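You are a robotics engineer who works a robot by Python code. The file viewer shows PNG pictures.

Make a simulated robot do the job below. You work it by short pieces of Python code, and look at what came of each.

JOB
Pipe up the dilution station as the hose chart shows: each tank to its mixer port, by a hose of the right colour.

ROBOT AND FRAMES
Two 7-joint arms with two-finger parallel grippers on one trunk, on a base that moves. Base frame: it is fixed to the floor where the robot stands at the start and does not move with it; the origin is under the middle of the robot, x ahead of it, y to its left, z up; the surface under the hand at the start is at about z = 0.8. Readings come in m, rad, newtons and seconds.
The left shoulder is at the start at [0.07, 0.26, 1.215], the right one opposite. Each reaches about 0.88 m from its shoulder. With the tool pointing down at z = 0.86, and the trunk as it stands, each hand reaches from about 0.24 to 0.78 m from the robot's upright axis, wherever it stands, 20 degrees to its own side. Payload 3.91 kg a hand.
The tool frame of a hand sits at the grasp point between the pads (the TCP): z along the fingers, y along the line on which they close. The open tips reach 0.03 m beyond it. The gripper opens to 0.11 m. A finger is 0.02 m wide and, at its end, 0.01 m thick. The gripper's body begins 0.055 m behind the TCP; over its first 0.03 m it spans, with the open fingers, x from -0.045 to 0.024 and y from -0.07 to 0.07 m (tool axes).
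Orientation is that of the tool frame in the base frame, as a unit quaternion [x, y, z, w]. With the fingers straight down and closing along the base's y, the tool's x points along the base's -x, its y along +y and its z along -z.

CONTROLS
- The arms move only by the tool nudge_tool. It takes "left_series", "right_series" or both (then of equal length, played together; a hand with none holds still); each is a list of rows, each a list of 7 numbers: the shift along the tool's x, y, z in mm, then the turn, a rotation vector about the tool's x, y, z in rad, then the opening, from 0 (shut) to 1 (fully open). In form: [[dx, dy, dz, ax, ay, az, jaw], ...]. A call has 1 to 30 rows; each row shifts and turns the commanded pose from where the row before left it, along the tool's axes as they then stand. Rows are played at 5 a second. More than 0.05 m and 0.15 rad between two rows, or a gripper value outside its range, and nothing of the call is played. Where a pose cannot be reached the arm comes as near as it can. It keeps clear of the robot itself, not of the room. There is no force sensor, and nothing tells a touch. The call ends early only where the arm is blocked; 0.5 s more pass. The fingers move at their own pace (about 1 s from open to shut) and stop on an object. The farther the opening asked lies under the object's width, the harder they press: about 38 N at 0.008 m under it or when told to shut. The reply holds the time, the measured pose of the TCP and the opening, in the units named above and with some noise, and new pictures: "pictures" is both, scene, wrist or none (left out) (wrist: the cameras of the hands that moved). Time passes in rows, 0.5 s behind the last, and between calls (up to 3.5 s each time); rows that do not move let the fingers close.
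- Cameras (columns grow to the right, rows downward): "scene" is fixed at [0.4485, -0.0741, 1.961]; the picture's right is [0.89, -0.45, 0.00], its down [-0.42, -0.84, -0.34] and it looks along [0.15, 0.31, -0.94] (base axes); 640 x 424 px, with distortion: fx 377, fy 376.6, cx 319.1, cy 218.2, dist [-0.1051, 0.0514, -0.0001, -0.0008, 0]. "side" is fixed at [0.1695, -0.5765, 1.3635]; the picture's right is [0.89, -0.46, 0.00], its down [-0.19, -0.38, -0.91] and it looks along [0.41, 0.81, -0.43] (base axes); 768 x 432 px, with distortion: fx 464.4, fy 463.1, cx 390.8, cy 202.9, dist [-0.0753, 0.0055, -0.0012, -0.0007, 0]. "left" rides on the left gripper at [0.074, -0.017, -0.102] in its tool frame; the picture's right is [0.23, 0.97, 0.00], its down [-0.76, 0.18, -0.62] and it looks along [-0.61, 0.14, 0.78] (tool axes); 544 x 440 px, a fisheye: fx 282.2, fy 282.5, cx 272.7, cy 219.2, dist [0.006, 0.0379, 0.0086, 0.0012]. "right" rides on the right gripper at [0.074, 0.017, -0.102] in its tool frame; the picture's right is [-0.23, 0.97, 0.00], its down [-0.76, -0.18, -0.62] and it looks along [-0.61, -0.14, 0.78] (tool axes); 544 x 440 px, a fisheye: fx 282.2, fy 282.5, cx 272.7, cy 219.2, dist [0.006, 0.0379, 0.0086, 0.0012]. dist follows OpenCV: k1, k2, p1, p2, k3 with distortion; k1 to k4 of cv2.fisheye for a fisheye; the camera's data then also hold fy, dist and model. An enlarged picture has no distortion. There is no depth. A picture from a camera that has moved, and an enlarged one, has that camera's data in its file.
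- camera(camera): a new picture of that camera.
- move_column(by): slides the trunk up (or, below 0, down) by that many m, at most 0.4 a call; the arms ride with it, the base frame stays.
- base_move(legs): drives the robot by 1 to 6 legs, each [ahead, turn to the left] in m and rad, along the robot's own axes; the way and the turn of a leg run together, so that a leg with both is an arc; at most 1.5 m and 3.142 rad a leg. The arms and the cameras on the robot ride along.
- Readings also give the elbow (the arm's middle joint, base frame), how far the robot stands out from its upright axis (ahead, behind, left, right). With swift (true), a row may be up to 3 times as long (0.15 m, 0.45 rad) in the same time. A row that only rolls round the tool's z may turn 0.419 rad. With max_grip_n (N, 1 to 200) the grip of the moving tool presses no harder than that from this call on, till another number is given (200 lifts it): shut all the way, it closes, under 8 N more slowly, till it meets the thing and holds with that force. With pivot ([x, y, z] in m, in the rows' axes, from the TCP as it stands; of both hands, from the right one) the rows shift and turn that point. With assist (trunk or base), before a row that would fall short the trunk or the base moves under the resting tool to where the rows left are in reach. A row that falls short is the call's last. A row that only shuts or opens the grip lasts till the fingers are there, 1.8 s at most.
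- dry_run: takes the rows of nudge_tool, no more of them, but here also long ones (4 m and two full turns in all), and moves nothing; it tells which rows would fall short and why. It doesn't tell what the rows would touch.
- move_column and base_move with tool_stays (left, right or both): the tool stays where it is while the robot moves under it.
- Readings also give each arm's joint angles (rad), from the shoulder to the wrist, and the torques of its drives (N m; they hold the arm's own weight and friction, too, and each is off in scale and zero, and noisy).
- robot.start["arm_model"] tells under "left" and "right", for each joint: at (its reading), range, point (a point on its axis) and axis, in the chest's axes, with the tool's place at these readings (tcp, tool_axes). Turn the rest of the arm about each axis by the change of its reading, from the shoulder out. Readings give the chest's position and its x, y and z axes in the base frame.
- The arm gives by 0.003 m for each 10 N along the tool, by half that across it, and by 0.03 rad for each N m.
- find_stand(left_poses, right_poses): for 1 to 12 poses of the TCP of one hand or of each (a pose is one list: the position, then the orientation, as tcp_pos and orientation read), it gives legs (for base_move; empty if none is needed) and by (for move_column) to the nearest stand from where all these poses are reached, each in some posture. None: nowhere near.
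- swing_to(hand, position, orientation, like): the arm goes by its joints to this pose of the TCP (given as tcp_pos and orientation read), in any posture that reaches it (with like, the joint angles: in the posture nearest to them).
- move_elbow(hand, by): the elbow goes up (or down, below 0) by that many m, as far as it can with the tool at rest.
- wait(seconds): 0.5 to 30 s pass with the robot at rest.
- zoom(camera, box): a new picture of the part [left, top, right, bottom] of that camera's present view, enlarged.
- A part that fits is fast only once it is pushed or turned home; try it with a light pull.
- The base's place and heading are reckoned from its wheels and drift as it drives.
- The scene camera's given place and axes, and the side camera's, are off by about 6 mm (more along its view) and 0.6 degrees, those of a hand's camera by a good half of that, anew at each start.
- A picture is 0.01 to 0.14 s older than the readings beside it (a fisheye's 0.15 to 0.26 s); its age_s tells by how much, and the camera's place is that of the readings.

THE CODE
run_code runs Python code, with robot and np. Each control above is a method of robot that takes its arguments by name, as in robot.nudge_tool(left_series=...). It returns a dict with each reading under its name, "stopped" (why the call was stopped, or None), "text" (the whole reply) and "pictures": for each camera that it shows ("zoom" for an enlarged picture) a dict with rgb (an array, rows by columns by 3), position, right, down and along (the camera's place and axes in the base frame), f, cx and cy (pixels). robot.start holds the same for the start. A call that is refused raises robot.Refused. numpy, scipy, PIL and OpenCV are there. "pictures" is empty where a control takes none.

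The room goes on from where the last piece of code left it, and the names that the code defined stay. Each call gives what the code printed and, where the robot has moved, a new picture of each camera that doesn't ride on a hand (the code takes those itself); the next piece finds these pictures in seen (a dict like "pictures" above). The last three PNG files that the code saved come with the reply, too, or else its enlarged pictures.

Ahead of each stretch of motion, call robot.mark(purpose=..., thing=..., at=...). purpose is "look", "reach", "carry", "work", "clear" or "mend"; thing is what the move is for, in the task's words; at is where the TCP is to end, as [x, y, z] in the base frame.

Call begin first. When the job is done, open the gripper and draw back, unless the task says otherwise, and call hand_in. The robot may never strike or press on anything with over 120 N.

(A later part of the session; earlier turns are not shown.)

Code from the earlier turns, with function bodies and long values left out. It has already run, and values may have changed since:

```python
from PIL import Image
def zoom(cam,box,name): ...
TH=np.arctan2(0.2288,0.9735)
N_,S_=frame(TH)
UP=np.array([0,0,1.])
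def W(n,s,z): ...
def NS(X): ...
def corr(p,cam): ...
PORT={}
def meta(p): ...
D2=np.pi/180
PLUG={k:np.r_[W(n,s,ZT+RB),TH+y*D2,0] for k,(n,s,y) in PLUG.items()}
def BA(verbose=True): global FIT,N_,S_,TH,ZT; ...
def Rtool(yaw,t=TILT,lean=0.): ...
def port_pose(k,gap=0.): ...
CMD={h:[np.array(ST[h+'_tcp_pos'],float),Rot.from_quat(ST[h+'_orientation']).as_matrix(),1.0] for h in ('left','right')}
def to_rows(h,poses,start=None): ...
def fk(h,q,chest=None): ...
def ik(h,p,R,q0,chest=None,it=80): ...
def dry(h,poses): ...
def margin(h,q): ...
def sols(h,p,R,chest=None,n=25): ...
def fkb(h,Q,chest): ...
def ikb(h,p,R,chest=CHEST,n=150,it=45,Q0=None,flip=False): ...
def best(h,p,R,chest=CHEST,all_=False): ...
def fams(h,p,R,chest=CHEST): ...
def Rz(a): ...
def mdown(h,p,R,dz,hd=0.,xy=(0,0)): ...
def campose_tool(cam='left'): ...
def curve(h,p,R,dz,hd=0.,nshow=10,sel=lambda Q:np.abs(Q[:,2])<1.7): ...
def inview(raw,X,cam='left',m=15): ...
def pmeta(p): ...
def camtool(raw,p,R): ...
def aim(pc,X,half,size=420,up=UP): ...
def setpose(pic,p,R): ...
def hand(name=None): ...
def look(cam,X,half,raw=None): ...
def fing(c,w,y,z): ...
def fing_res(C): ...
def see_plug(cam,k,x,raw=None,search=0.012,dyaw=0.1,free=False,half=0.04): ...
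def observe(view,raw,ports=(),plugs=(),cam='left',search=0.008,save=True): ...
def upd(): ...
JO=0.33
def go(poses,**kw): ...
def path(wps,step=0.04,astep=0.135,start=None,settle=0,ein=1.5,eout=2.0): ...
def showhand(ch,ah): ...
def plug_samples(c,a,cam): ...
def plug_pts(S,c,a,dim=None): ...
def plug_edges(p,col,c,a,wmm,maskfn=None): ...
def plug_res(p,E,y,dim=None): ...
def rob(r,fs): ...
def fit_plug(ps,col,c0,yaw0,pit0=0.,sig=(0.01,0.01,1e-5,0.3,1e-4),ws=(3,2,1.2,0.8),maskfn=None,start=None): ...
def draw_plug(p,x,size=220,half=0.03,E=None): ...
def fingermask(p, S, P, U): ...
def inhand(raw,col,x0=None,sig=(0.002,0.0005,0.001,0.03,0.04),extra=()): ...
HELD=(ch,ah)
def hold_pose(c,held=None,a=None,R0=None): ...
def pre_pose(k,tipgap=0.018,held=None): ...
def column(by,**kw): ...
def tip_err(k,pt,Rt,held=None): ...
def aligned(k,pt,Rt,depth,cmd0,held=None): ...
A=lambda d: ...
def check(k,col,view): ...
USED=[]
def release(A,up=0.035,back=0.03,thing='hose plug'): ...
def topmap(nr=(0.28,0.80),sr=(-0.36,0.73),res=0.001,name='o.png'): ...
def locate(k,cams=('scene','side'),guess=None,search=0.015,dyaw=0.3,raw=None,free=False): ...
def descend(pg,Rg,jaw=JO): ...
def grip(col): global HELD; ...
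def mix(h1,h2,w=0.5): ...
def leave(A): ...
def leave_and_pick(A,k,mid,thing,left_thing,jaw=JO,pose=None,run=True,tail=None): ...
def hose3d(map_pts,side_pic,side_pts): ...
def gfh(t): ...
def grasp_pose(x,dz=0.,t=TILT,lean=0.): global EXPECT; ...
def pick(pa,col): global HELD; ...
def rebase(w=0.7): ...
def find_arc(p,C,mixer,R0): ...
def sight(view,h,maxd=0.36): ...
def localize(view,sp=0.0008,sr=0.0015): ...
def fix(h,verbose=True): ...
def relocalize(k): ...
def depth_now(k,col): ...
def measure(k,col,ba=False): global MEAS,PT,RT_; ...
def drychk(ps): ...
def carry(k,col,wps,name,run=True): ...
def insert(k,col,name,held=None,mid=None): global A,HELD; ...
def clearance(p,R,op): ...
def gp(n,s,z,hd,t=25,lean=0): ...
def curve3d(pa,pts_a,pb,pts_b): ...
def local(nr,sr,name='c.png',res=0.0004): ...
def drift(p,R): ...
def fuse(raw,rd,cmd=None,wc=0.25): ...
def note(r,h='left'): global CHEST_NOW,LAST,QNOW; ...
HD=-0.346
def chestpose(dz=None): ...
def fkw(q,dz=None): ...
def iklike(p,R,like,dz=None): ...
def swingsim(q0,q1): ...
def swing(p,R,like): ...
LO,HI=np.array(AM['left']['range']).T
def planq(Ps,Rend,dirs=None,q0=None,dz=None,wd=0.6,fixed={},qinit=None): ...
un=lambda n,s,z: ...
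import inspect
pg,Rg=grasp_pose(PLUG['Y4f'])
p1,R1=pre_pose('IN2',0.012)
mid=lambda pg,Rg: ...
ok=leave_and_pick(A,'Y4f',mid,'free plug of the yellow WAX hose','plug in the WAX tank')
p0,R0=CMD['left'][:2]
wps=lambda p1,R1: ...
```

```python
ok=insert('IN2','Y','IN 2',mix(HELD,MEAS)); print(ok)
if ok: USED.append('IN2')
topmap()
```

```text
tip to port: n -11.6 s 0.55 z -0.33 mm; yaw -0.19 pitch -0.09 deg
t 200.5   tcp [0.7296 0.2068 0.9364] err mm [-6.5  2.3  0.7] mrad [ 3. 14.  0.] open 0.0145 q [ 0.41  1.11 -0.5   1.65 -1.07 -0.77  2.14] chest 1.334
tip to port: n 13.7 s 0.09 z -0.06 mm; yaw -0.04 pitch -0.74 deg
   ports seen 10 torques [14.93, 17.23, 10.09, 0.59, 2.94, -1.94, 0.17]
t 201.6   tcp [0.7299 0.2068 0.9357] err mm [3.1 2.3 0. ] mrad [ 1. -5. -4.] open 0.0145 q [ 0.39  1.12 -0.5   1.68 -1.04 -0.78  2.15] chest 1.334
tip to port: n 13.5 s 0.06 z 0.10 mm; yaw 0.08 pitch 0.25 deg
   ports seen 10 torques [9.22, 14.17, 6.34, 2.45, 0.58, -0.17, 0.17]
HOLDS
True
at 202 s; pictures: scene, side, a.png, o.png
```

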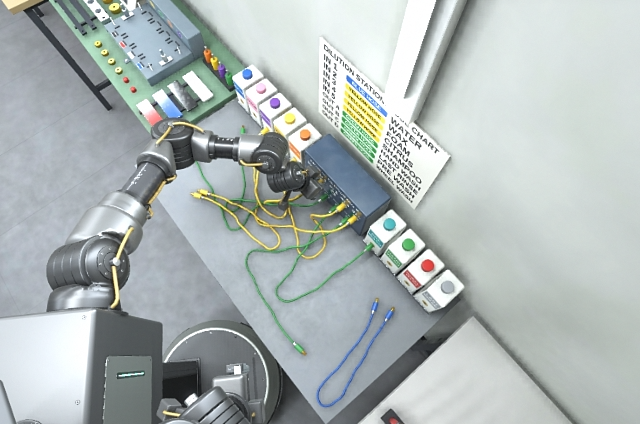

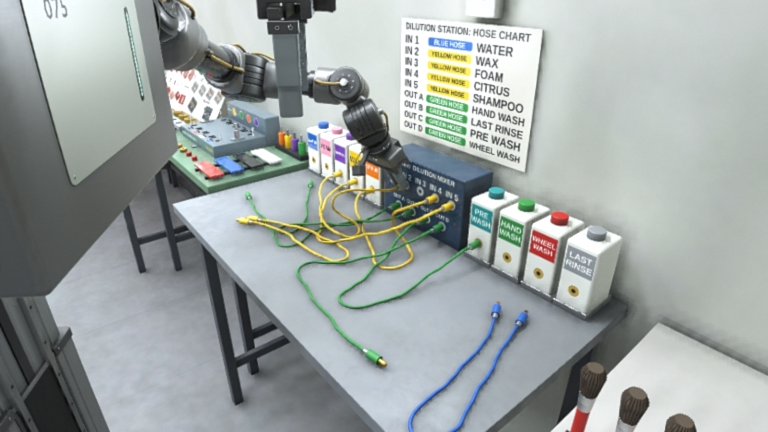

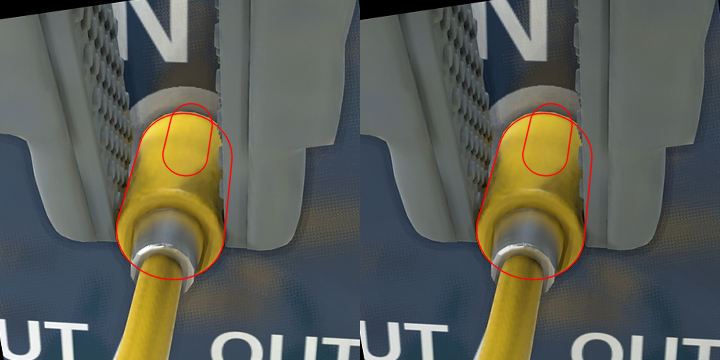

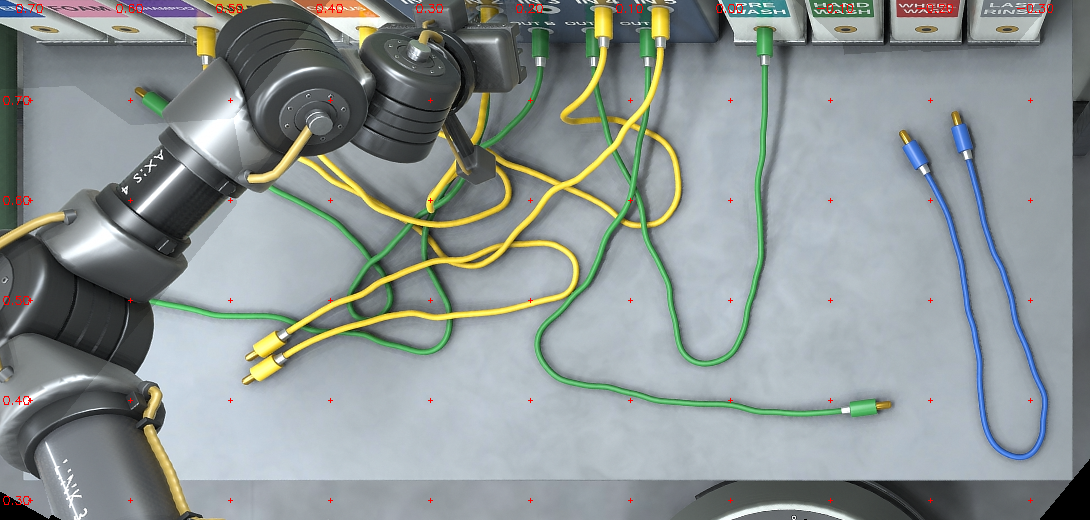

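```python
vs=aim(corr(look('side',PORT['IN2'],0.05),'side'),PORT['IN2']-N_*0.015,0.04,480); Image.fromarray(vs['rgb']).save('b.png')
locate('G2r',guess=(0.696,0.572,52))
pg,Rg=grasp_pose(PLUG['G2r']); print(clearance(pg,Rg,0.036)); curve('left',pg,Rg,0.12,HD)
```

```text
G2r scene [0.695  0.5714 0.8076] heading 53.7 q 0.73
G2r side [0.6943 0.5707 0.8076] heading 53.9 q 0.98
G2r joint [0.695  0.5718 0.8071] heading 53.6 pitch -0.2 145 180
(np.float64(28.6), np.float64(1.0))
   [-0.15  0.88  0.47  0.98 -0.63 -0.88  1.66] elb [0.35 0.44 1.1 ] m 0.84
   [-0.09  0.73  0.69  1.02 -0.45 -1.02  1.26] elb [0.34 0.41 1.07] m 0.98
   [-0.03  0.66  0.78  1.04 -0.3  -1.07  1.01] elb [0.34 0.39 1.05] m 0.94
   [ 0.16  0.51  0.98  1.05  0.21 -1.09  0.27] elb [0.37 0.32 1.03] m 0.92
   [ 0.22  0.49  1.02  1.04  0.32 -1.07  0.1 ] elb [0.38 0.31 1.03] m 0.89
   [ 0.47  0.46  1.29  0.98  0.63 -0.88 -0.51] elb [0.43 0.26 1.05] m 0.84
at 202 s; pictures: b.png, a.png
```

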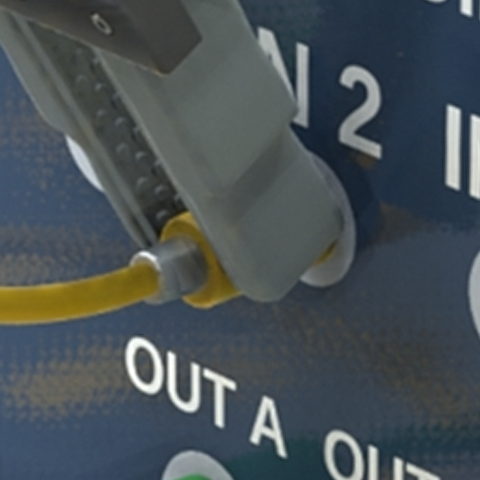

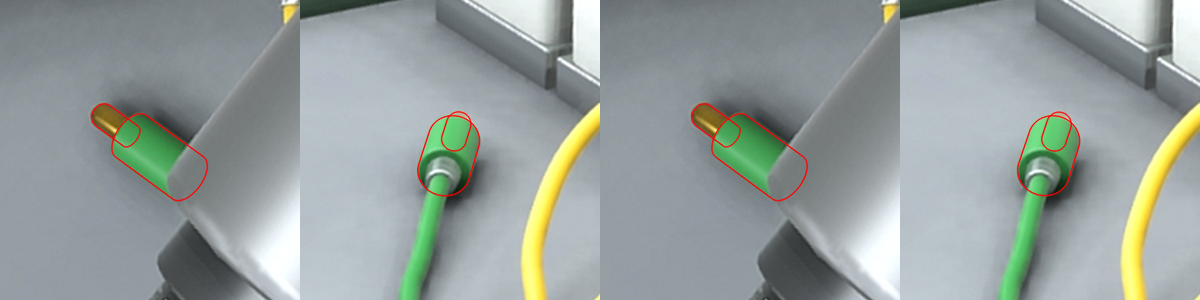

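```python
mid=lambda pg,Rg:[(W(0.665,0.29,1.0),Rtool(TH+10*D2),JO),(W(0.655,0.45,0.965),Rtool(TH+38*D2),JO),(pg+UP*0.06-S_*0.012-N_*0.008,Rg,JO)]
ok=leave_and_pick(A,'G2r',mid,'free plug of the green OUT A hose','plug in IN 2'); print(ok)
vs=aim(corr(look('side',PORT['IN2'],0.05),'side'),PORT['IN3']-N_*0.015,0.09,600); Image.fromarray(vs['rgb']).save('b.png')
```

```text
20 every row is in reach
t 203.7   tcp [0.6969 0.2069 0.974 ] err mm [0.3 2.4 0.2] mrad [ 4. -6. -5.] open 0.0365 q [ 0.39  1.19 -0.47  1.87 -1.24 -0.79  2.39] chest 1.334
t 207.5   tcp [0.6825 0.5621 0.8309] err mm [-3.9  1.9 -1.2] mrad [ 3.  4. -6.] open 0.0147 q [ 0.12  1.3  -0.78  0.99 -0.63 -0.36  2.63] chest 1.335
ahead 16.4 left 0.0 below 23.7 mm, yaw 0.6 pitch 0.3 deg 56 58 82 | expected ahead 14.5 left 0.0 below 25.0 mm, yaw 0.0 pitch -0.2 deg
True
at 208 s; pictures: scene, side, h.png, a.png, b.png
```

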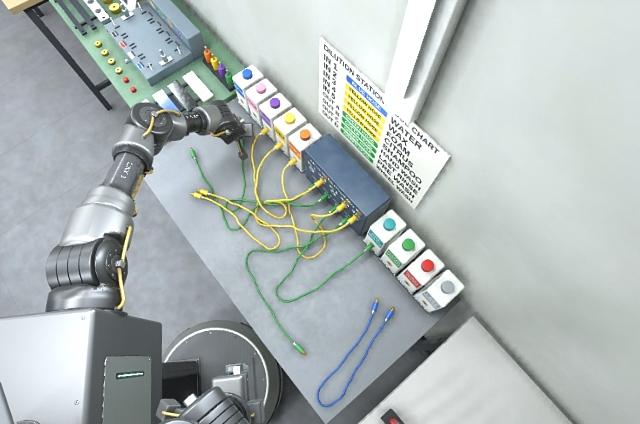

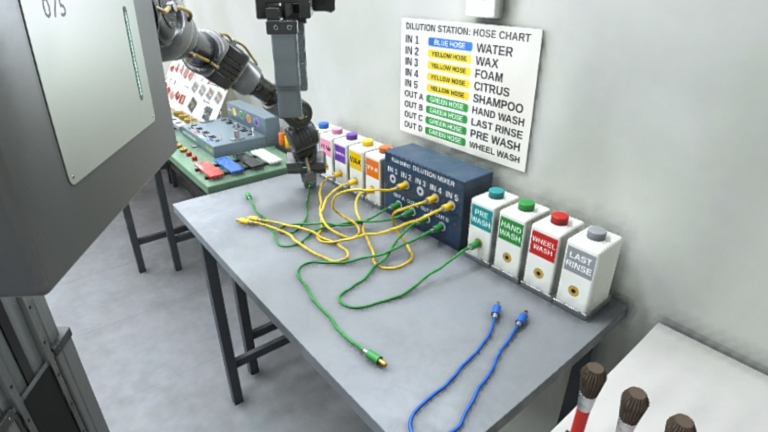

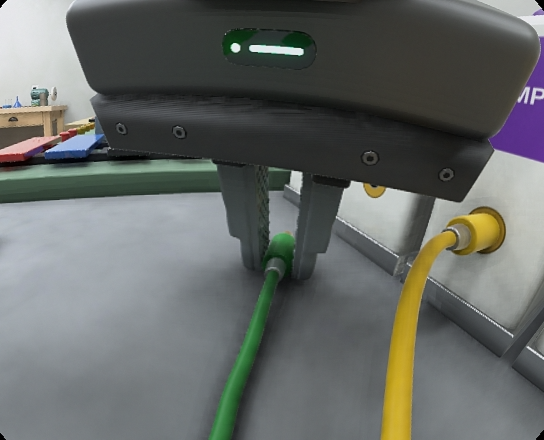

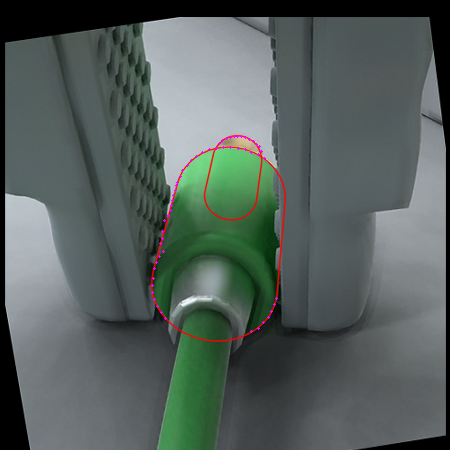

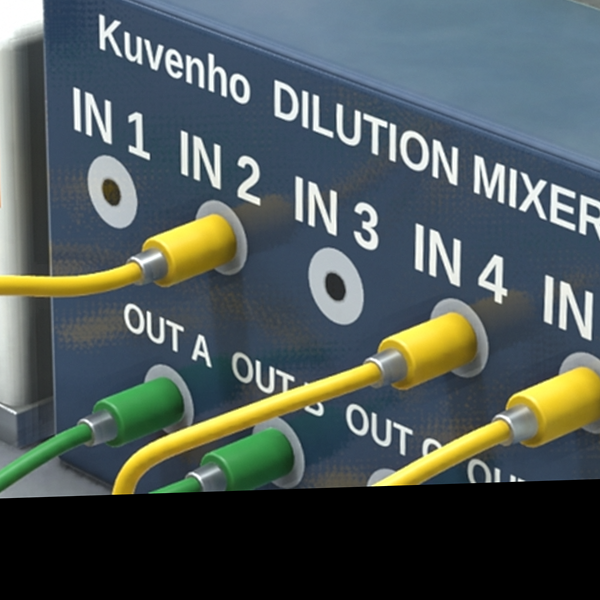

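```python
p0,R0=CMD['left'][:2]
p1,R1=pre_pose('HAND',0.012)
w1=[(p0+UP*0.035-N_*0.014-S_*0.002,R0,0,0.025),(W(0.60,0.50,0.925),Rtool(TH+35*D2),0),(W(0.545,0.34,0.965),Rtool(TH+8*D2),0),(W(0.515,0.16,0.965),Rtool(TH-12*D2),0),(W(0.52,0.0,0.94),Rtool(TH-15*D2),0),(W(0.60,-0.105,0.90),Rtool(TH-4*D2),0)]
pb=path(w1+[(p1-N_*0.012+UP*0.001,R1,0,0.03),(p1,R1,0,0.006)],settle=2,eout=1.5)
if drychk(pb):
    i=next(i for i,q in enumerate(pb) if NS(q[0])[1]<0.03)
    robot.mark(purpose='carry',thing='green OUT A hose plug to the HAND WASH tank',at=p1.tolist()); r=go(pb[:i+1]); REST=pb[i+1:]
topmap()
```

```text
29 left hand would fall short: row 15, 16, 17, 18, 19, 20, 21 (row 15: joint 3, 7 at its end (1 is at the shoulder); short by 0.037 m and 0.017 rad; another posture of the arm reaches the last pose; with assist the robot looks for a place from which the rows are in reach)
at 208 s; pictures: scene, side, o.png
```

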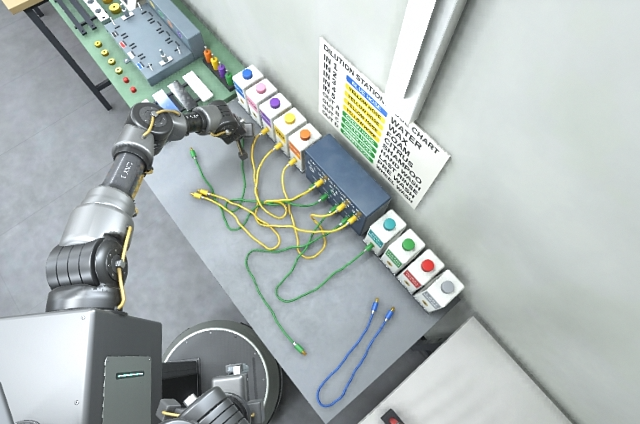

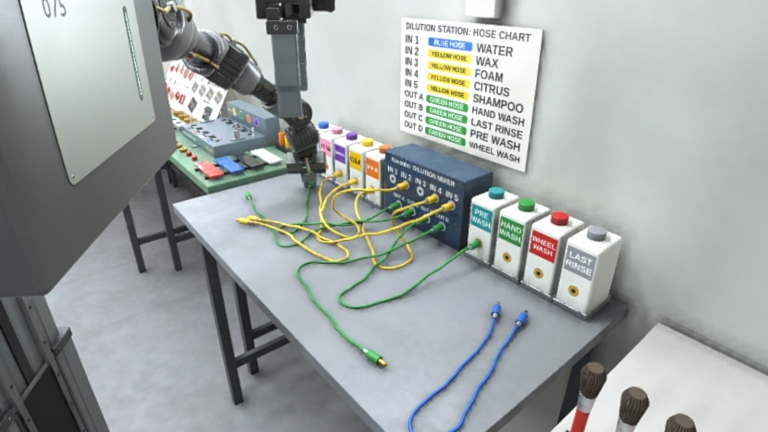

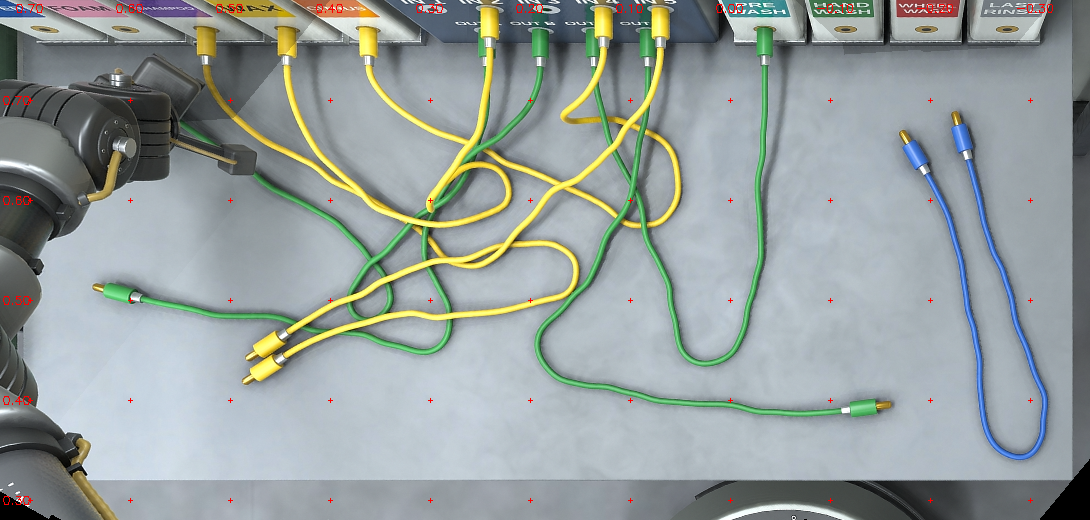

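```python
curve('left',p1,R1,0.12,HD)
Ps=[W(0.61,0.50,0.925),W(0.555,0.34,0.965),W(0.525,0.16,0.965),W(0.53,0.0,0.94),W(0.61,-0.105,0.90),p1]
dirs=[un(-0.7,-0.7,-0.2),un(-0.9,-0.1,-0.4),un(-0.7,0.6,-0.3),un(-0.6,0.75,-0.2),un(-0.9,0.4,-0.1),un(-1,0,0)]
Rs=planq(Ps,R1,dirs)
```

```text
[ 0.81  0.39 -0.85  1.16 -0.94 -1.16  2.1 ] elb [0.49 0.14 1.1 ] m 0.53
   [ 0.68  0.34 -0.63  1.22 -0.72 -1.29  1.75] elb [0.47 0.14 1.07] m 0.72
   [ 0.64  0.32 -0.57  1.24 -0.61 -1.32  1.59] elb [0.45 0.14 1.06] m 0.68
   [ 0.56  0.26 -0.49  1.28 -0.26 -1.37  1.21] elb [0.43 0.14 1.04] m 0.64
   [ 0.53  0.22 -0.47  1.29  0.02 -1.38  0.92] elb [0.41 0.13 1.03] m 0.62
   [ 0.51  0.16 -0.45  1.28  0.34 -1.37  0.6 ] elb [0.4  0.11 1.02] m 0.56
   [ 0.52  0.07 -0.38  1.23  0.65 -1.31  0.25] elb [0.39 0.08 1.02] m 0.47
   [ 0.54 -0.09 -0.17  1.16  0.95 -1.15 -0.22] elb [0.36 0.03 1.03] m 0.31
[0.61  0.5   0.925] q [ 0.2   1.61 -0.91  1.56 -0.92 -0.31  2.6 ] hose [-0.82 -0.53  0.23] tool z [ 0.13  0.33 -0.93] elb [0.42 0.49 1.33]
[0.555 0.34  0.965] q [ 0.41  1.66 -0.95  2.03 -1.02 -0.26  2.48] hose [-0.91 -0.02  0.4 ] tool z [ 0.1   0.04 -0.99] elb [0.41 0.49 1.35]
[0.526 0.16  0.964] q [ 0.62  1.39 -0.97  2.14 -1.07 -0.16  2.29] hose [-0.78  0.5   0.38] tool z [-0.02 -0.31 -0.95] elb [0.45 0.46 1.27]
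[ 0.53 -0.    0.94] q [ 0.76  1.01 -1.06  2.06 -1.07 -0.42  2.26] hose [-0.75  0.64  0.19] tool z [ 0.06 -0.44 -0.9 ] elb [0.5  0.35 1.18]
[ 0.61  -0.105  0.9  ] q [ 0.87  0.66 -1.13  1.64 -1.07 -0.73  2.33] hose [-0.91  0.4   0.11] tool z [ 0.29 -0.33 -0.9 ] elb [0.52 0.23 1.14]
[ 0.702 -0.117  0.873] q [ 0.96  0.43 -1.17  1.14 -1.03 -0.98  2.41] hose [-1.  0. -0.] tool z [ 0.5  -0.01 -0.87] elb [0.52 0.13 1.14]
at 208 s; pictures: none, as the robot has not moved
```

```python
w1=[(p0+UP*0.035-N_*0.014-S_*0.002,R0,0,0.025)]+[(p,R,0) for p,R in zip(Ps[:-1],Rs[:-1])]
pb=path(w1+[(p1-N_*0.012+UP*0.001,R1,0,0.03),(p1,R1,0,0.006)],settle=2,eout=1.5)
if drychk(pb):
    i=next(i for i,q in enumerate(pb) if NS(q[0])[1]<0.03)
    robot.mark(purpose='carry',thing='green OUT A hose plug to the HAND WASH tank',at=p1.tolist()); r=go(pb[:i+1]); REST=pb[i+1:]
    topmap(); hand('h')
```

```text
31 every row is in reach
t 212.0   tcp [0.5286 0.017  0.9463] err mm [-0.6  4.5  3.4] mrad [ 3. -4.  2.] open 0.0148 q [ 0.56  0.98 -0.74  2.08 -1.25 -0.44  2.26] chest 1.335
at 212 s; pictures: scene, side, o.png, h.png
```

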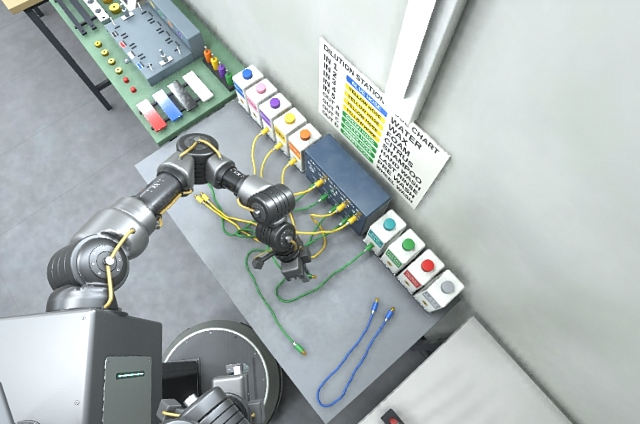

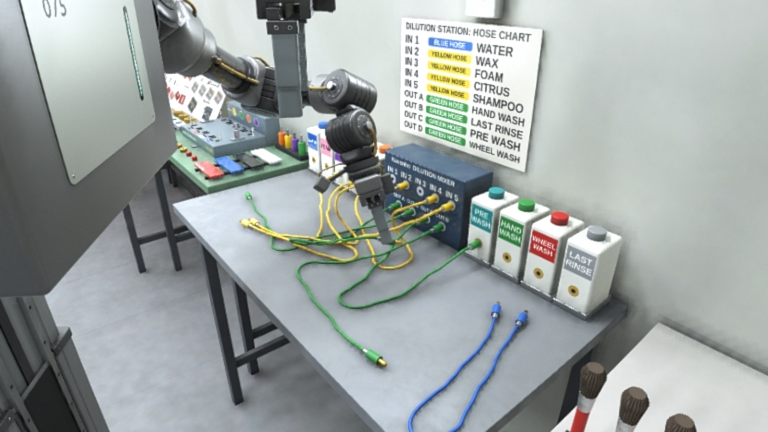

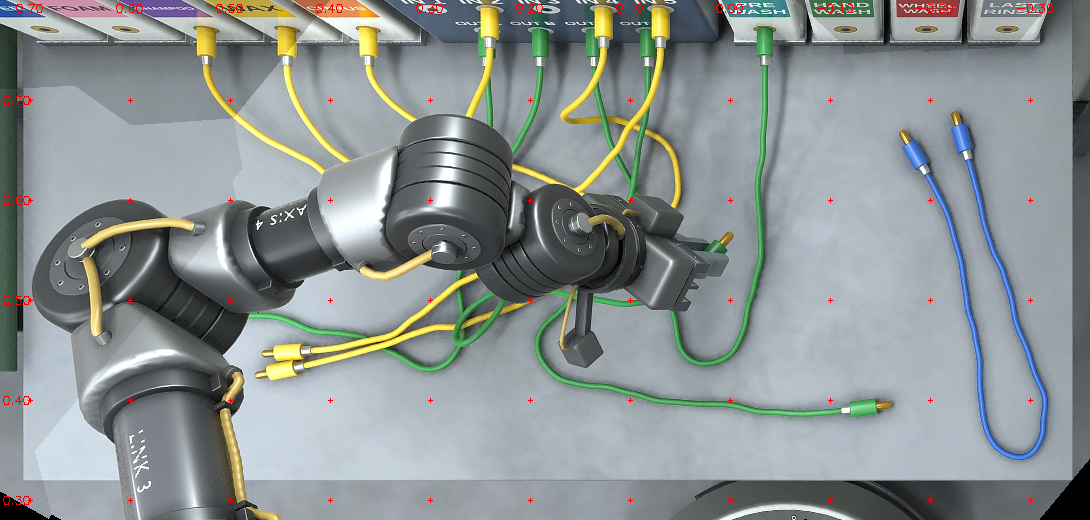

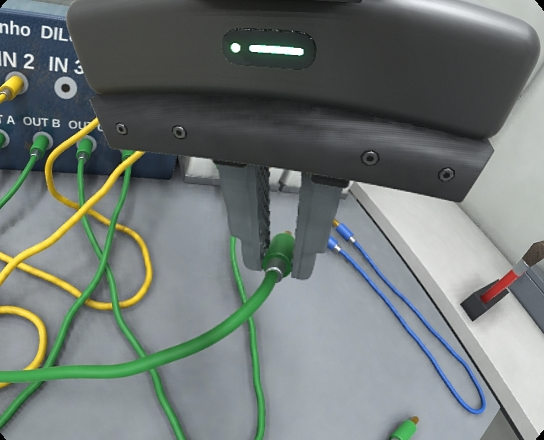

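```python
zoom('side',[270,175,430,285],'a'); zoom('scene',[190,170,330,275],'b')
```

```text
at 212 s; pictures: a.png, b.png
```

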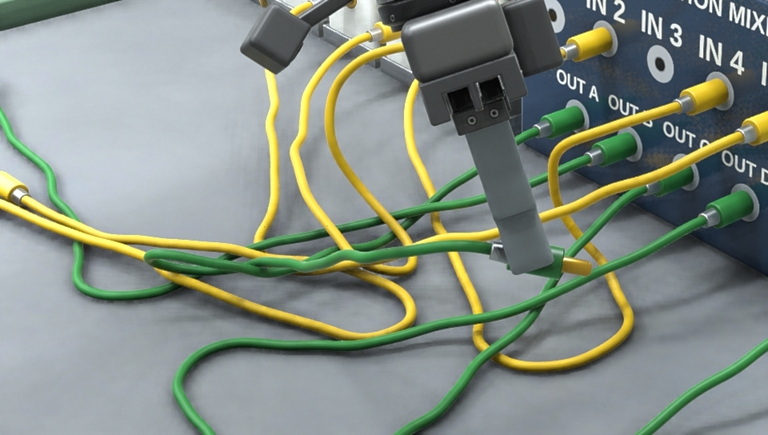

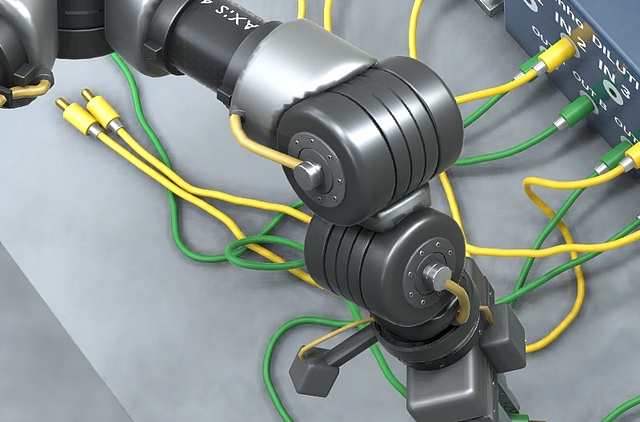

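```python
zoom('side',[290,215,375,263],'a')
```

```text
at 212 s; pictures: a.png
```

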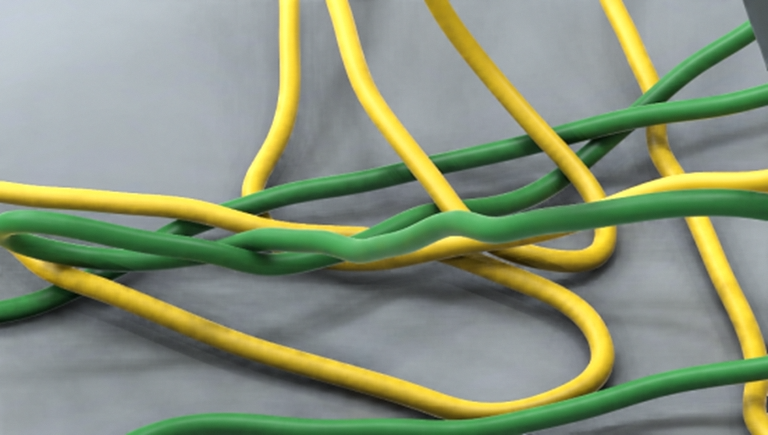

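```python
r=go(REST)
if not r['stopped']: measure('HAND','G')
topmap()
```

```text
t 214.5   tcp [ 0.7023 -0.1154  0.8754] err mm [-0.3  1.9  2.6] mrad [ 2. -3. -4.] open 0.0147 q [ 0.88  0.42 -0.99  1.16 -1.02 -1.08  2.28] chest 1.336
IN3(0.62) [2.9 0.5] | IN4(0.45) [2.5 0.5] | C(0.53) [2.6 0.4] | D(0.73) [2.4 0.4] | PRE(0.64) [2.2 0.5] | HAND(0.37) [1.9 0.5] | WHEEL(1.00) [1.9 0.6] | LAST(1.00) [1.9 0.6]
localize n 8 d mm [ 0.24 -1.85 -0.58] mrad [0.5 0.2 0.9] cost 6.8
true-cmd [-0.3  0.7  1.8] [ 2. -2. -2.]
now   ahead 16.5 left -0.1 below 23.7 mm, yaw 0.6 pitch 0.3 deg 46 49 82
grasp ahead 16.4 left 0.0 below 23.7 mm, yaw 0.6 pitch 0.3 deg
tip to port: n -12.3 s 0.69 z 1.83 mm; yaw 0.02 pitch 0.08 deg
tip to port: n -12.2 s 0.60 z 1.84 mm; yaw 0.04 pitch 0.07 deg
at 215 s; pictures: scene, side, h.png, a.png, o.png
```

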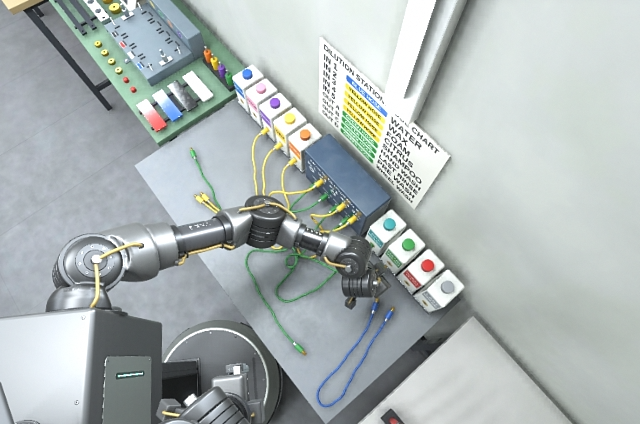

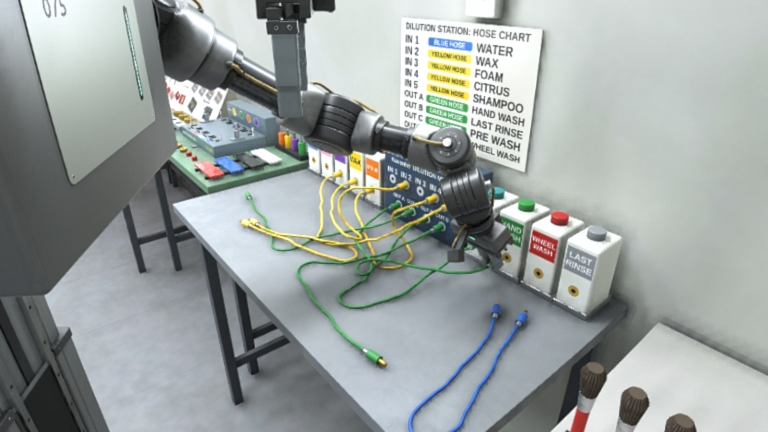

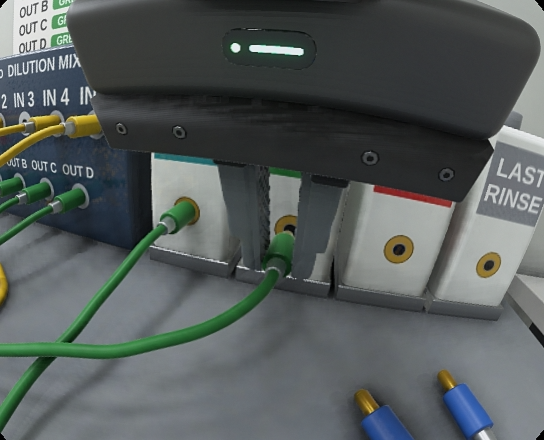

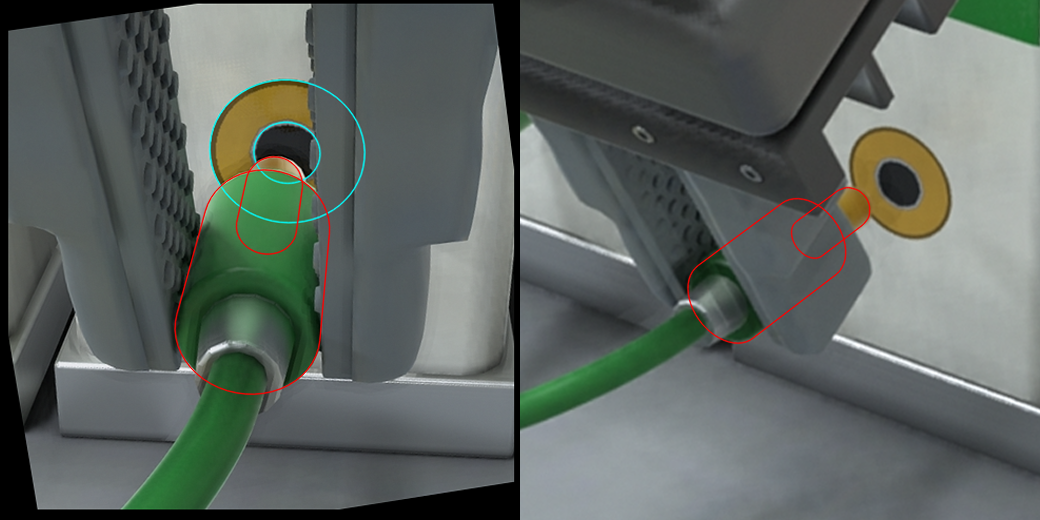

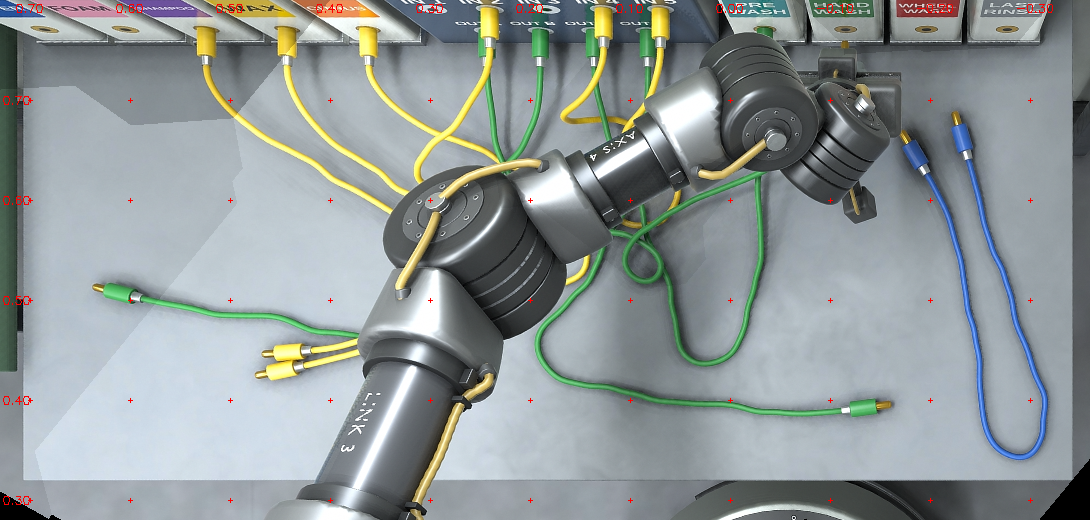

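```python
ok=insert('HAND','G','the HAND WASH tank',mix(HELD,MEAS)); print(ok)
if ok: USED.append('HAND')
```

```text
tip to port: n -12.2 s 0.64 z 1.83 mm; yaw 0.03 pitch 0.07 deg
t 215.6   tcp [ 0.7123 -0.1153  0.8725] err mm [ 1.7  1.9 -0.2] mrad [-1. -2. -3.] open 0.0147 q [ 0.9   0.42 -1.    1.12 -0.98 -1.05  2.24] chest 1.336
ports 8 tip to port: n -3.3 s -0.47 z -0.51 mm; yaw 0.01 pitch 0.05 deg
t 217.9   tcp [ 0.7304 -0.115   0.8745] err mm [-4.5  1.7  1.2] mrad [-1.  5.  1.] open 0.0147 q [ 0.93  0.4  -1.02  1.03 -0.93 -1.    2.16] chest 1.335
tip to port: n 14.9 s 0.12 z 0.12 mm; yaw -0.14 pitch -0.37 deg
   ports seen 7 torques [24.55, 4.38, 6.67, 3.0, 2.33, -1.22, 0.18]
t 219.0   tcp [ 0.7301 -0.115   0.8741] err mm [4.5 1.8 0.8] mrad [ 2. -6. -2.] open 0.0147 q [ 0.92  0.42 -1.02  1.06 -0.92 -1.01  2.17] chest 1.333
tip to port: n 14.9 s 0.23 z 0.20 mm; yaw -0.00 pitch 0.32 deg
   ports seen 7 torques [17.91, -0.38, 3.97, 4.07, 0.01, 0.19, 0.19]
HOLDS
True
at 219 s; pictures: scene, side, a.png
```

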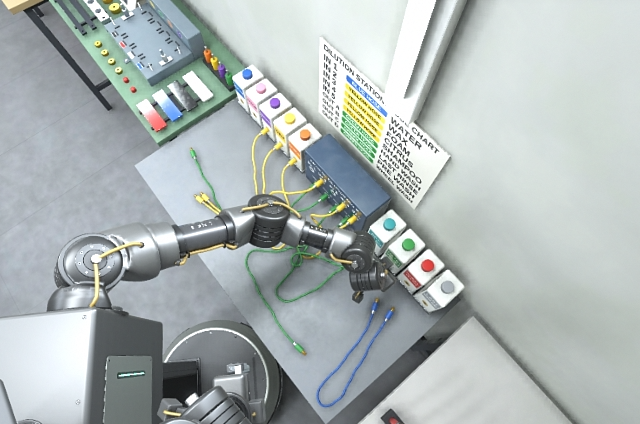

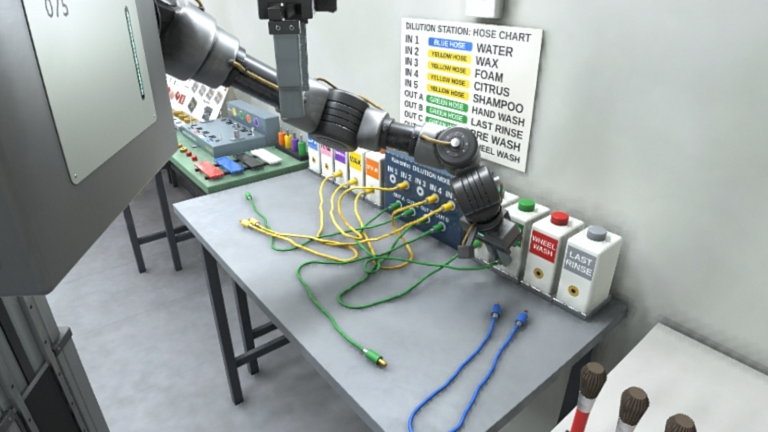

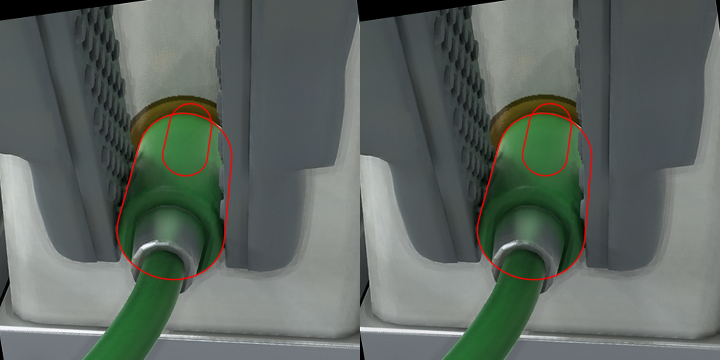

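```python
locate('Br',guess=(0.663,-0.231,15)); locate('Bl',guess=(0.649,-0.184,30))
pg,Rg=grasp_pose(PLUG['Bl']); print(clearance(pg,Rg,0.036)); curve('left',pg,Rg,0.12,HD)
print('IN1'); curve('left',*pre_pose('IN1',0.012),0.12,HD)
for dz in (0.12,0.05,0.0):
    print('WATER',dz); curve('left',*pre_pose('WATER',-0.021),dz,HD)
```

```text
Br scene [ 0.6621 -0.2317  0.8076] heading 16.1 q 0.93
Br side [ 0.6616 -0.2322  0.8076] heading 16.3 q 0.93
Br joint [ 0.6622 -0.2318  0.807 ] heading 16.3 pitch -0.2 189 200
Bl scene [ 0.6455 -0.1852  0.8076] heading 30.5 q 0.95
Bl side [ 0.6452 -0.1856  0.8076] heading 30.7 q 0.96
Bl joint [ 0.6456 -0.1852  0.8073] heading 30.6 pitch -0.3 189 198
(np.float64(90.8), np.float64(1.2))
   [ 0.93  0.01 -1.    0.63 -0.94 -1.27  2.69] elb [ 0.45 -0.    1.12] m 0.31
   [ 0.82  0.04 -0.83  0.79 -0.64 -1.45  2.34] elb [0.44 0.02 1.09] m 0.44
   [ 0.77  0.05 -0.81  0.85 -0.44 -1.49  2.14] elb [0.43 0.03 1.08] m 0.45
   [ 0.74  0.04 -0.81  0.89 -0.23 -1.51  1.94] elb [0.42 0.03 1.07] m 0.44
   [ 0.71  0.03 -0.82  0.9   0.02 -1.52  1.72] elb [0.41 0.03 1.06] m 0.43
   [ 0.7  -0.01 -0.83  0.87  0.37 -1.5   1.4 ] elb [0.4  0.02 1.06] m 0.39
   [ 0.7  -0.07 -0.8   0.8   0.64 -1.45  1.15] elb [0.39 0.   1.06] m 0.33
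   [ 0.72 -0.19 -0.64  0.63  0.94 -1.27  0.79] elb [ 0.37 -0.03  1.07] m 0.21
IN1
   [ 0.4   0.14  1.14  1.7  -1.25 -1.58  0.62] elb [0.38 0.17 1.  ] m 0.21
   [ 0.18  1.25 -0.42  1.74 -0.94 -0.68  2.13] elb [0.43 0.45 1.21] m 0.53
   [ 0.78  1.37 -1.25  1.76 -0.75 -0.6   2.28] elb [0.46 0.45 1.27] m 0.72
   [ 0.31  0.08  0.94  1.79 -0.33 -1.56 -0.09] elb [0.34 0.16 0.98] m 0.44
   [ 0.29  0.09  0.85  1.8  -0.01 -1.56 -0.31] elb [0.34 0.16 0.98] m 0.45
   [ 0.29  0.09  0.84  1.8   0.02 -1.56 -0.34] elb [0.34 0.16 0.98] m 0.45
   [ 0.28  0.11  0.74  1.79  0.39 -1.56 -0.6 ] elb [0.34 0.17 0.98] m 0.44
   [ 0.29  0.14  0.65  1.77  0.7  -1.57 -0.82] elb [0.35 0.17 0.99] m 0.44
   [ 0.31  0.18  0.57  1.73  1.06 -1.57 -1.11] elb [0.36 0.18 0.99] m 0.40
   [ 1.14 -0.    1.63  1.7   1.25 -0.89 -2.52] elb [0.5  0.02 1.18] m 0.21
WATER 0.12
  none
WATER 0.05
   [ 0.47  1.02  1.54  0.36 -0.01 -1.12 -1.05] elb [0.45 0.43 1.11] m 0.33
   [ 0.48  1.02  1.54  0.36  0.02 -1.12 -1.08] elb [0.45 0.43 1.11] m 0.33
WATER 0.0
   [ 0.3   1.09  1.43  0.41 -0.63 -1.14 -0.35] elb [0.43 0.45 1.08] m 0.38
   [ 0.42  0.99  1.49  0.59 -0.32 -1.3  -0.7 ] elb [0.44 0.42 1.05] m 0.56
   [ 0.5   0.96  1.48  0.64 -0.03 -1.34 -0.99] elb [0.45 0.41 1.05] m 0.60
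   [ 0.52  0.96  1.48  0.64  0.04 -1.34 -1.06] elb [0.46 0.41 1.05] m 0.60
   [ 0.62  0.98  1.46  0.59  0.34 -1.3  -1.37] elb [0.47 0.4  1.07] m 0.55
   [ 0.77  1.07  1.5   0.4   0.65 -1.13 -1.71] elb [0.48 0.42 1.11] m 0.37
at 219 s; pictures: a.png
```

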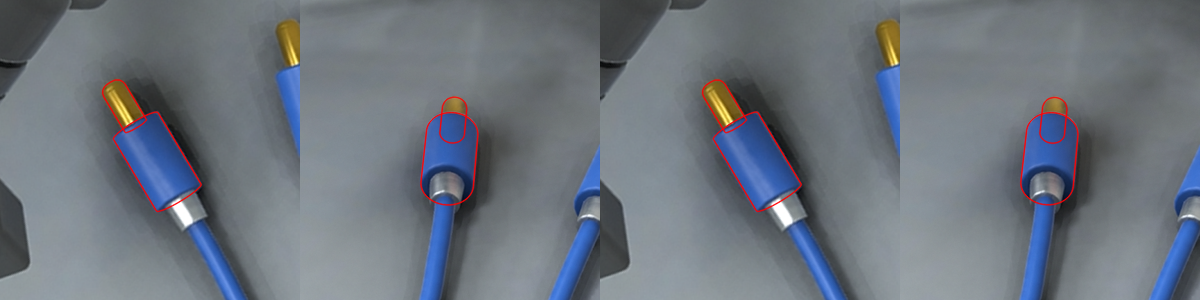

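```python
mid=lambda pg,Rg:[(pg+UP*0.06+S_*0.01+N_*0.008,Rtool(TH+25*D2),JO,0.03)]
ok=leave_and_pick(A,'Bl',mid,'first plug of the blue hose','plug in the HAND WASH tank'); print(ok)
```

```text
13 every row is in reach
t 220.9   tcp [ 0.6936 -0.1152  0.914 ] err mm [0.1 1.5 0.7] mrad [-0. -2.  1.] open 0.0365 q [ 0.88  0.4  -0.84  1.24 -1.27 -1.18  2.4 ] chest 1.335
t 223.4   tcp [ 0.6341 -0.1921  0.8314] err mm [ 1.   0.5 -0.8] mrad [-0. -1. -1.] open 0.0143 q [ 0.87  0.04 -0.88  0.73 -0.8  -1.39  2.51] chest 1.335
ahead 13.7 left -0.1 below 24.2 mm, yaw 0.1 pitch 0.2 deg 59 61 84 | expected ahead 14.5 left 0.0 below 25.0 mm, yaw 0.0 pitch -0.3 deg
True
at 223 s; pictures: scene, side, h.png, a.png
```

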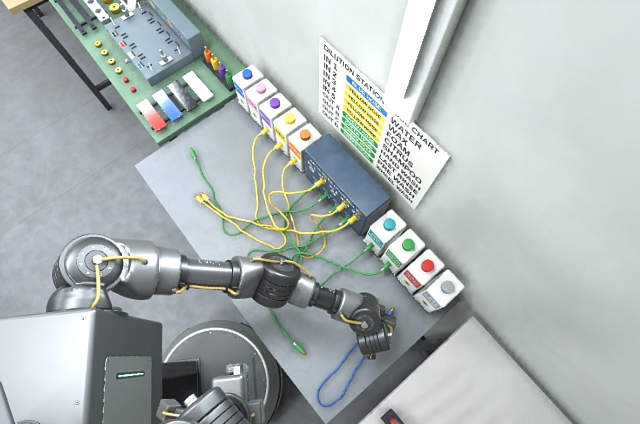

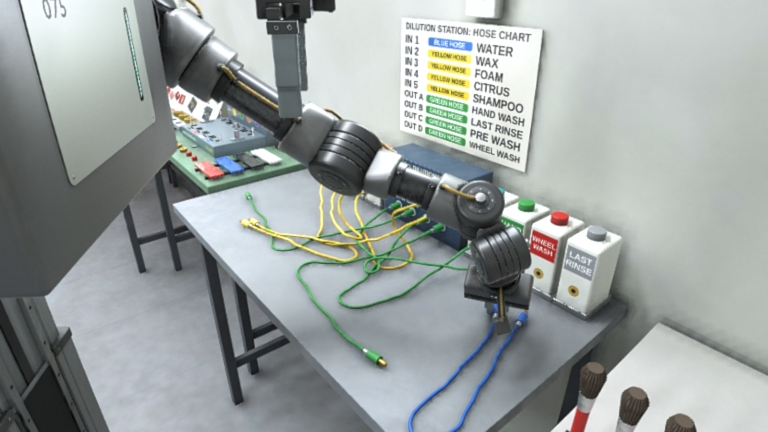

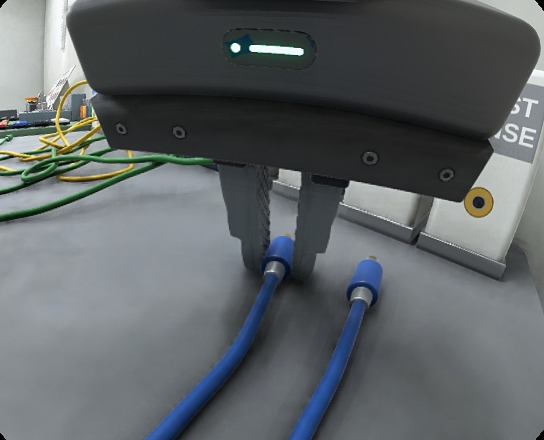

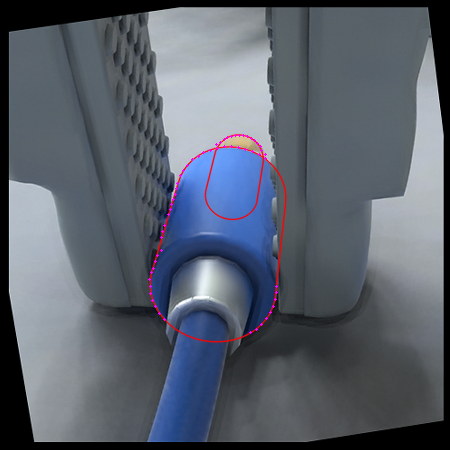

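```python
p0,R0=CMD['left'][:2]; p1,R1=pre_pose('IN1',0.012)
Ps=[W(0.635,-0.12,0.93),W(0.625,0.02,0.985),W(0.625,0.17,0.995),W(0.655,0.25,0.97),p1]
dirs=[un(-0.85,-0.45,-0.1),un(-0.85,-0.4,-0.1),un(-0.9,-0.3,-0.1),un(-1,-0.05,0),un(-1,0,0)]
Rs=planq(Ps,R1,dirs,wd=1.0)
wps=lambda p1,R1:[(p0+UP*0.035+S_*0.006,R0,0,0.025)]+[(p,R,0) for p,R in zip(Ps[:-1],Rs[:-1])]
carry('IN1','B',wps,'blue hose plug to IN 1',run=False)
```

```text
[ 0.636 -0.121  0.929] q [ 0.63  0.5  -0.83  1.7  -0.8  -1.39  2.6 ] hose [-0.94 -0.35 -0.08] tool z [ 0.65 -0.16 -0.74] elb [0.47 0.2  1.07]
[0.626 0.02  0.984] q [ 0.49  1.   -0.78  2.13 -0.75 -1.09  2.61] hose [-0.98 -0.15 -0.13] tool z [ 0.65 -0.33 -0.69] elb [0.47 0.37 1.15]
[0.627 0.17  0.994] q [ 0.46  1.41 -0.81  2.17 -0.83 -0.71  2.6 ] hose [-1.   -0.01 -0.03] tool z [ 0.52 -0.22 -0.83] elb [0.44 0.46 1.27]
[0.655 0.25  0.97 ] q [ 0.46  1.46 -0.86  2.   -0.86 -0.66  2.42] hose [-1.    0.01  0.  ] tool z [ 0.5  -0.04 -0.87] elb [0.44 0.47 1.29]
[0.704 0.256 0.934] q [ 0.49  1.34 -0.88  1.75 -0.83 -0.63  2.24] hose [-1. -0. -0.] tool z [ 0.5   0.   -0.87] elb [0.45 0.45 1.25]
22 every row is in reach
at 223 s; pictures: scene, side
```

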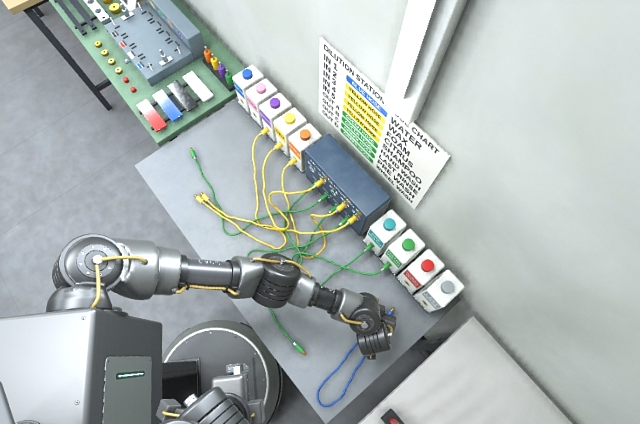

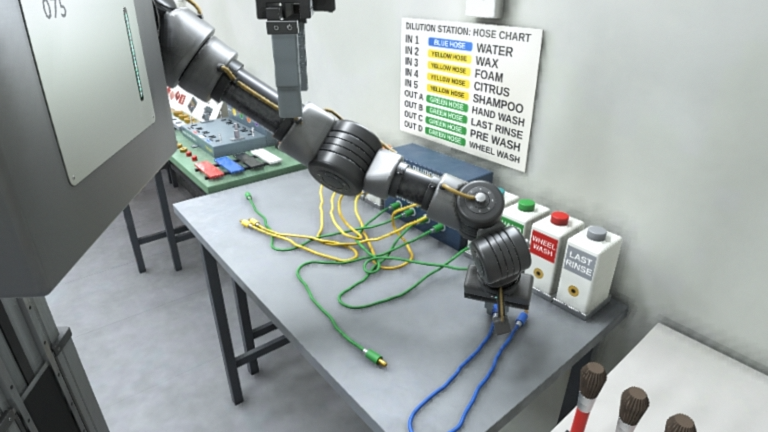

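```python
carry('IN1','B',wps,'blue hose plug to IN 1'); topmap()
```

```text
22 every row is in reach
t 227.9   tcp [0.7056 0.2584 0.9334] err mm [ 0.4  2.2 -0. ] mrad [-1. -4.  4.] open 0.0143 q [ 0.07  1.14 -0.15  1.73 -1.06 -0.75  2.05] chest 1.335
IN1(0.42) [1.9 1.1] | IN2(0.46) [1.9 1.1] | IN3(1.00) [2.1 1.1] | IN4(0.54) [2.1 1. ] | A(0.49) [2.1 1.2] | B(0.71) [2.1 1.1] | C(0.60) [2.3 1.1] | D(0.56) [2.1 1. ] | CITRUS(0.64) [2.  1.1] | WAX(0.67) [2.2 1.2] | SHAMPOO(0.71) [2.3 1.1]
localize n 11 d mm [-0.08 -1.91 -1.06] mrad [1.1 0.1 0.4] cost 9.2
true-cmd [ 0.5 -0.4 -1.1] [ 1. -2.  4.]
now   ahead 13.3 left -0.1 below 24.0 mm, yaw 0.3 pitch -0.4 deg 54 58 82
grasp ahead 13.7 left -0.1 below 24.2 mm, yaw 0.1 pitch 0.2 deg
tip to port: n -11.5 s -0.54 z -1.06 mm; yaw -0.24 pitch 0.12 deg
tip to port: n -11.9 s -0.45 z -1.10 mm; yaw 0.03 pitch -0.47 deg
at 228 s; pictures: scene, side, h.png, a.png, o.png
```

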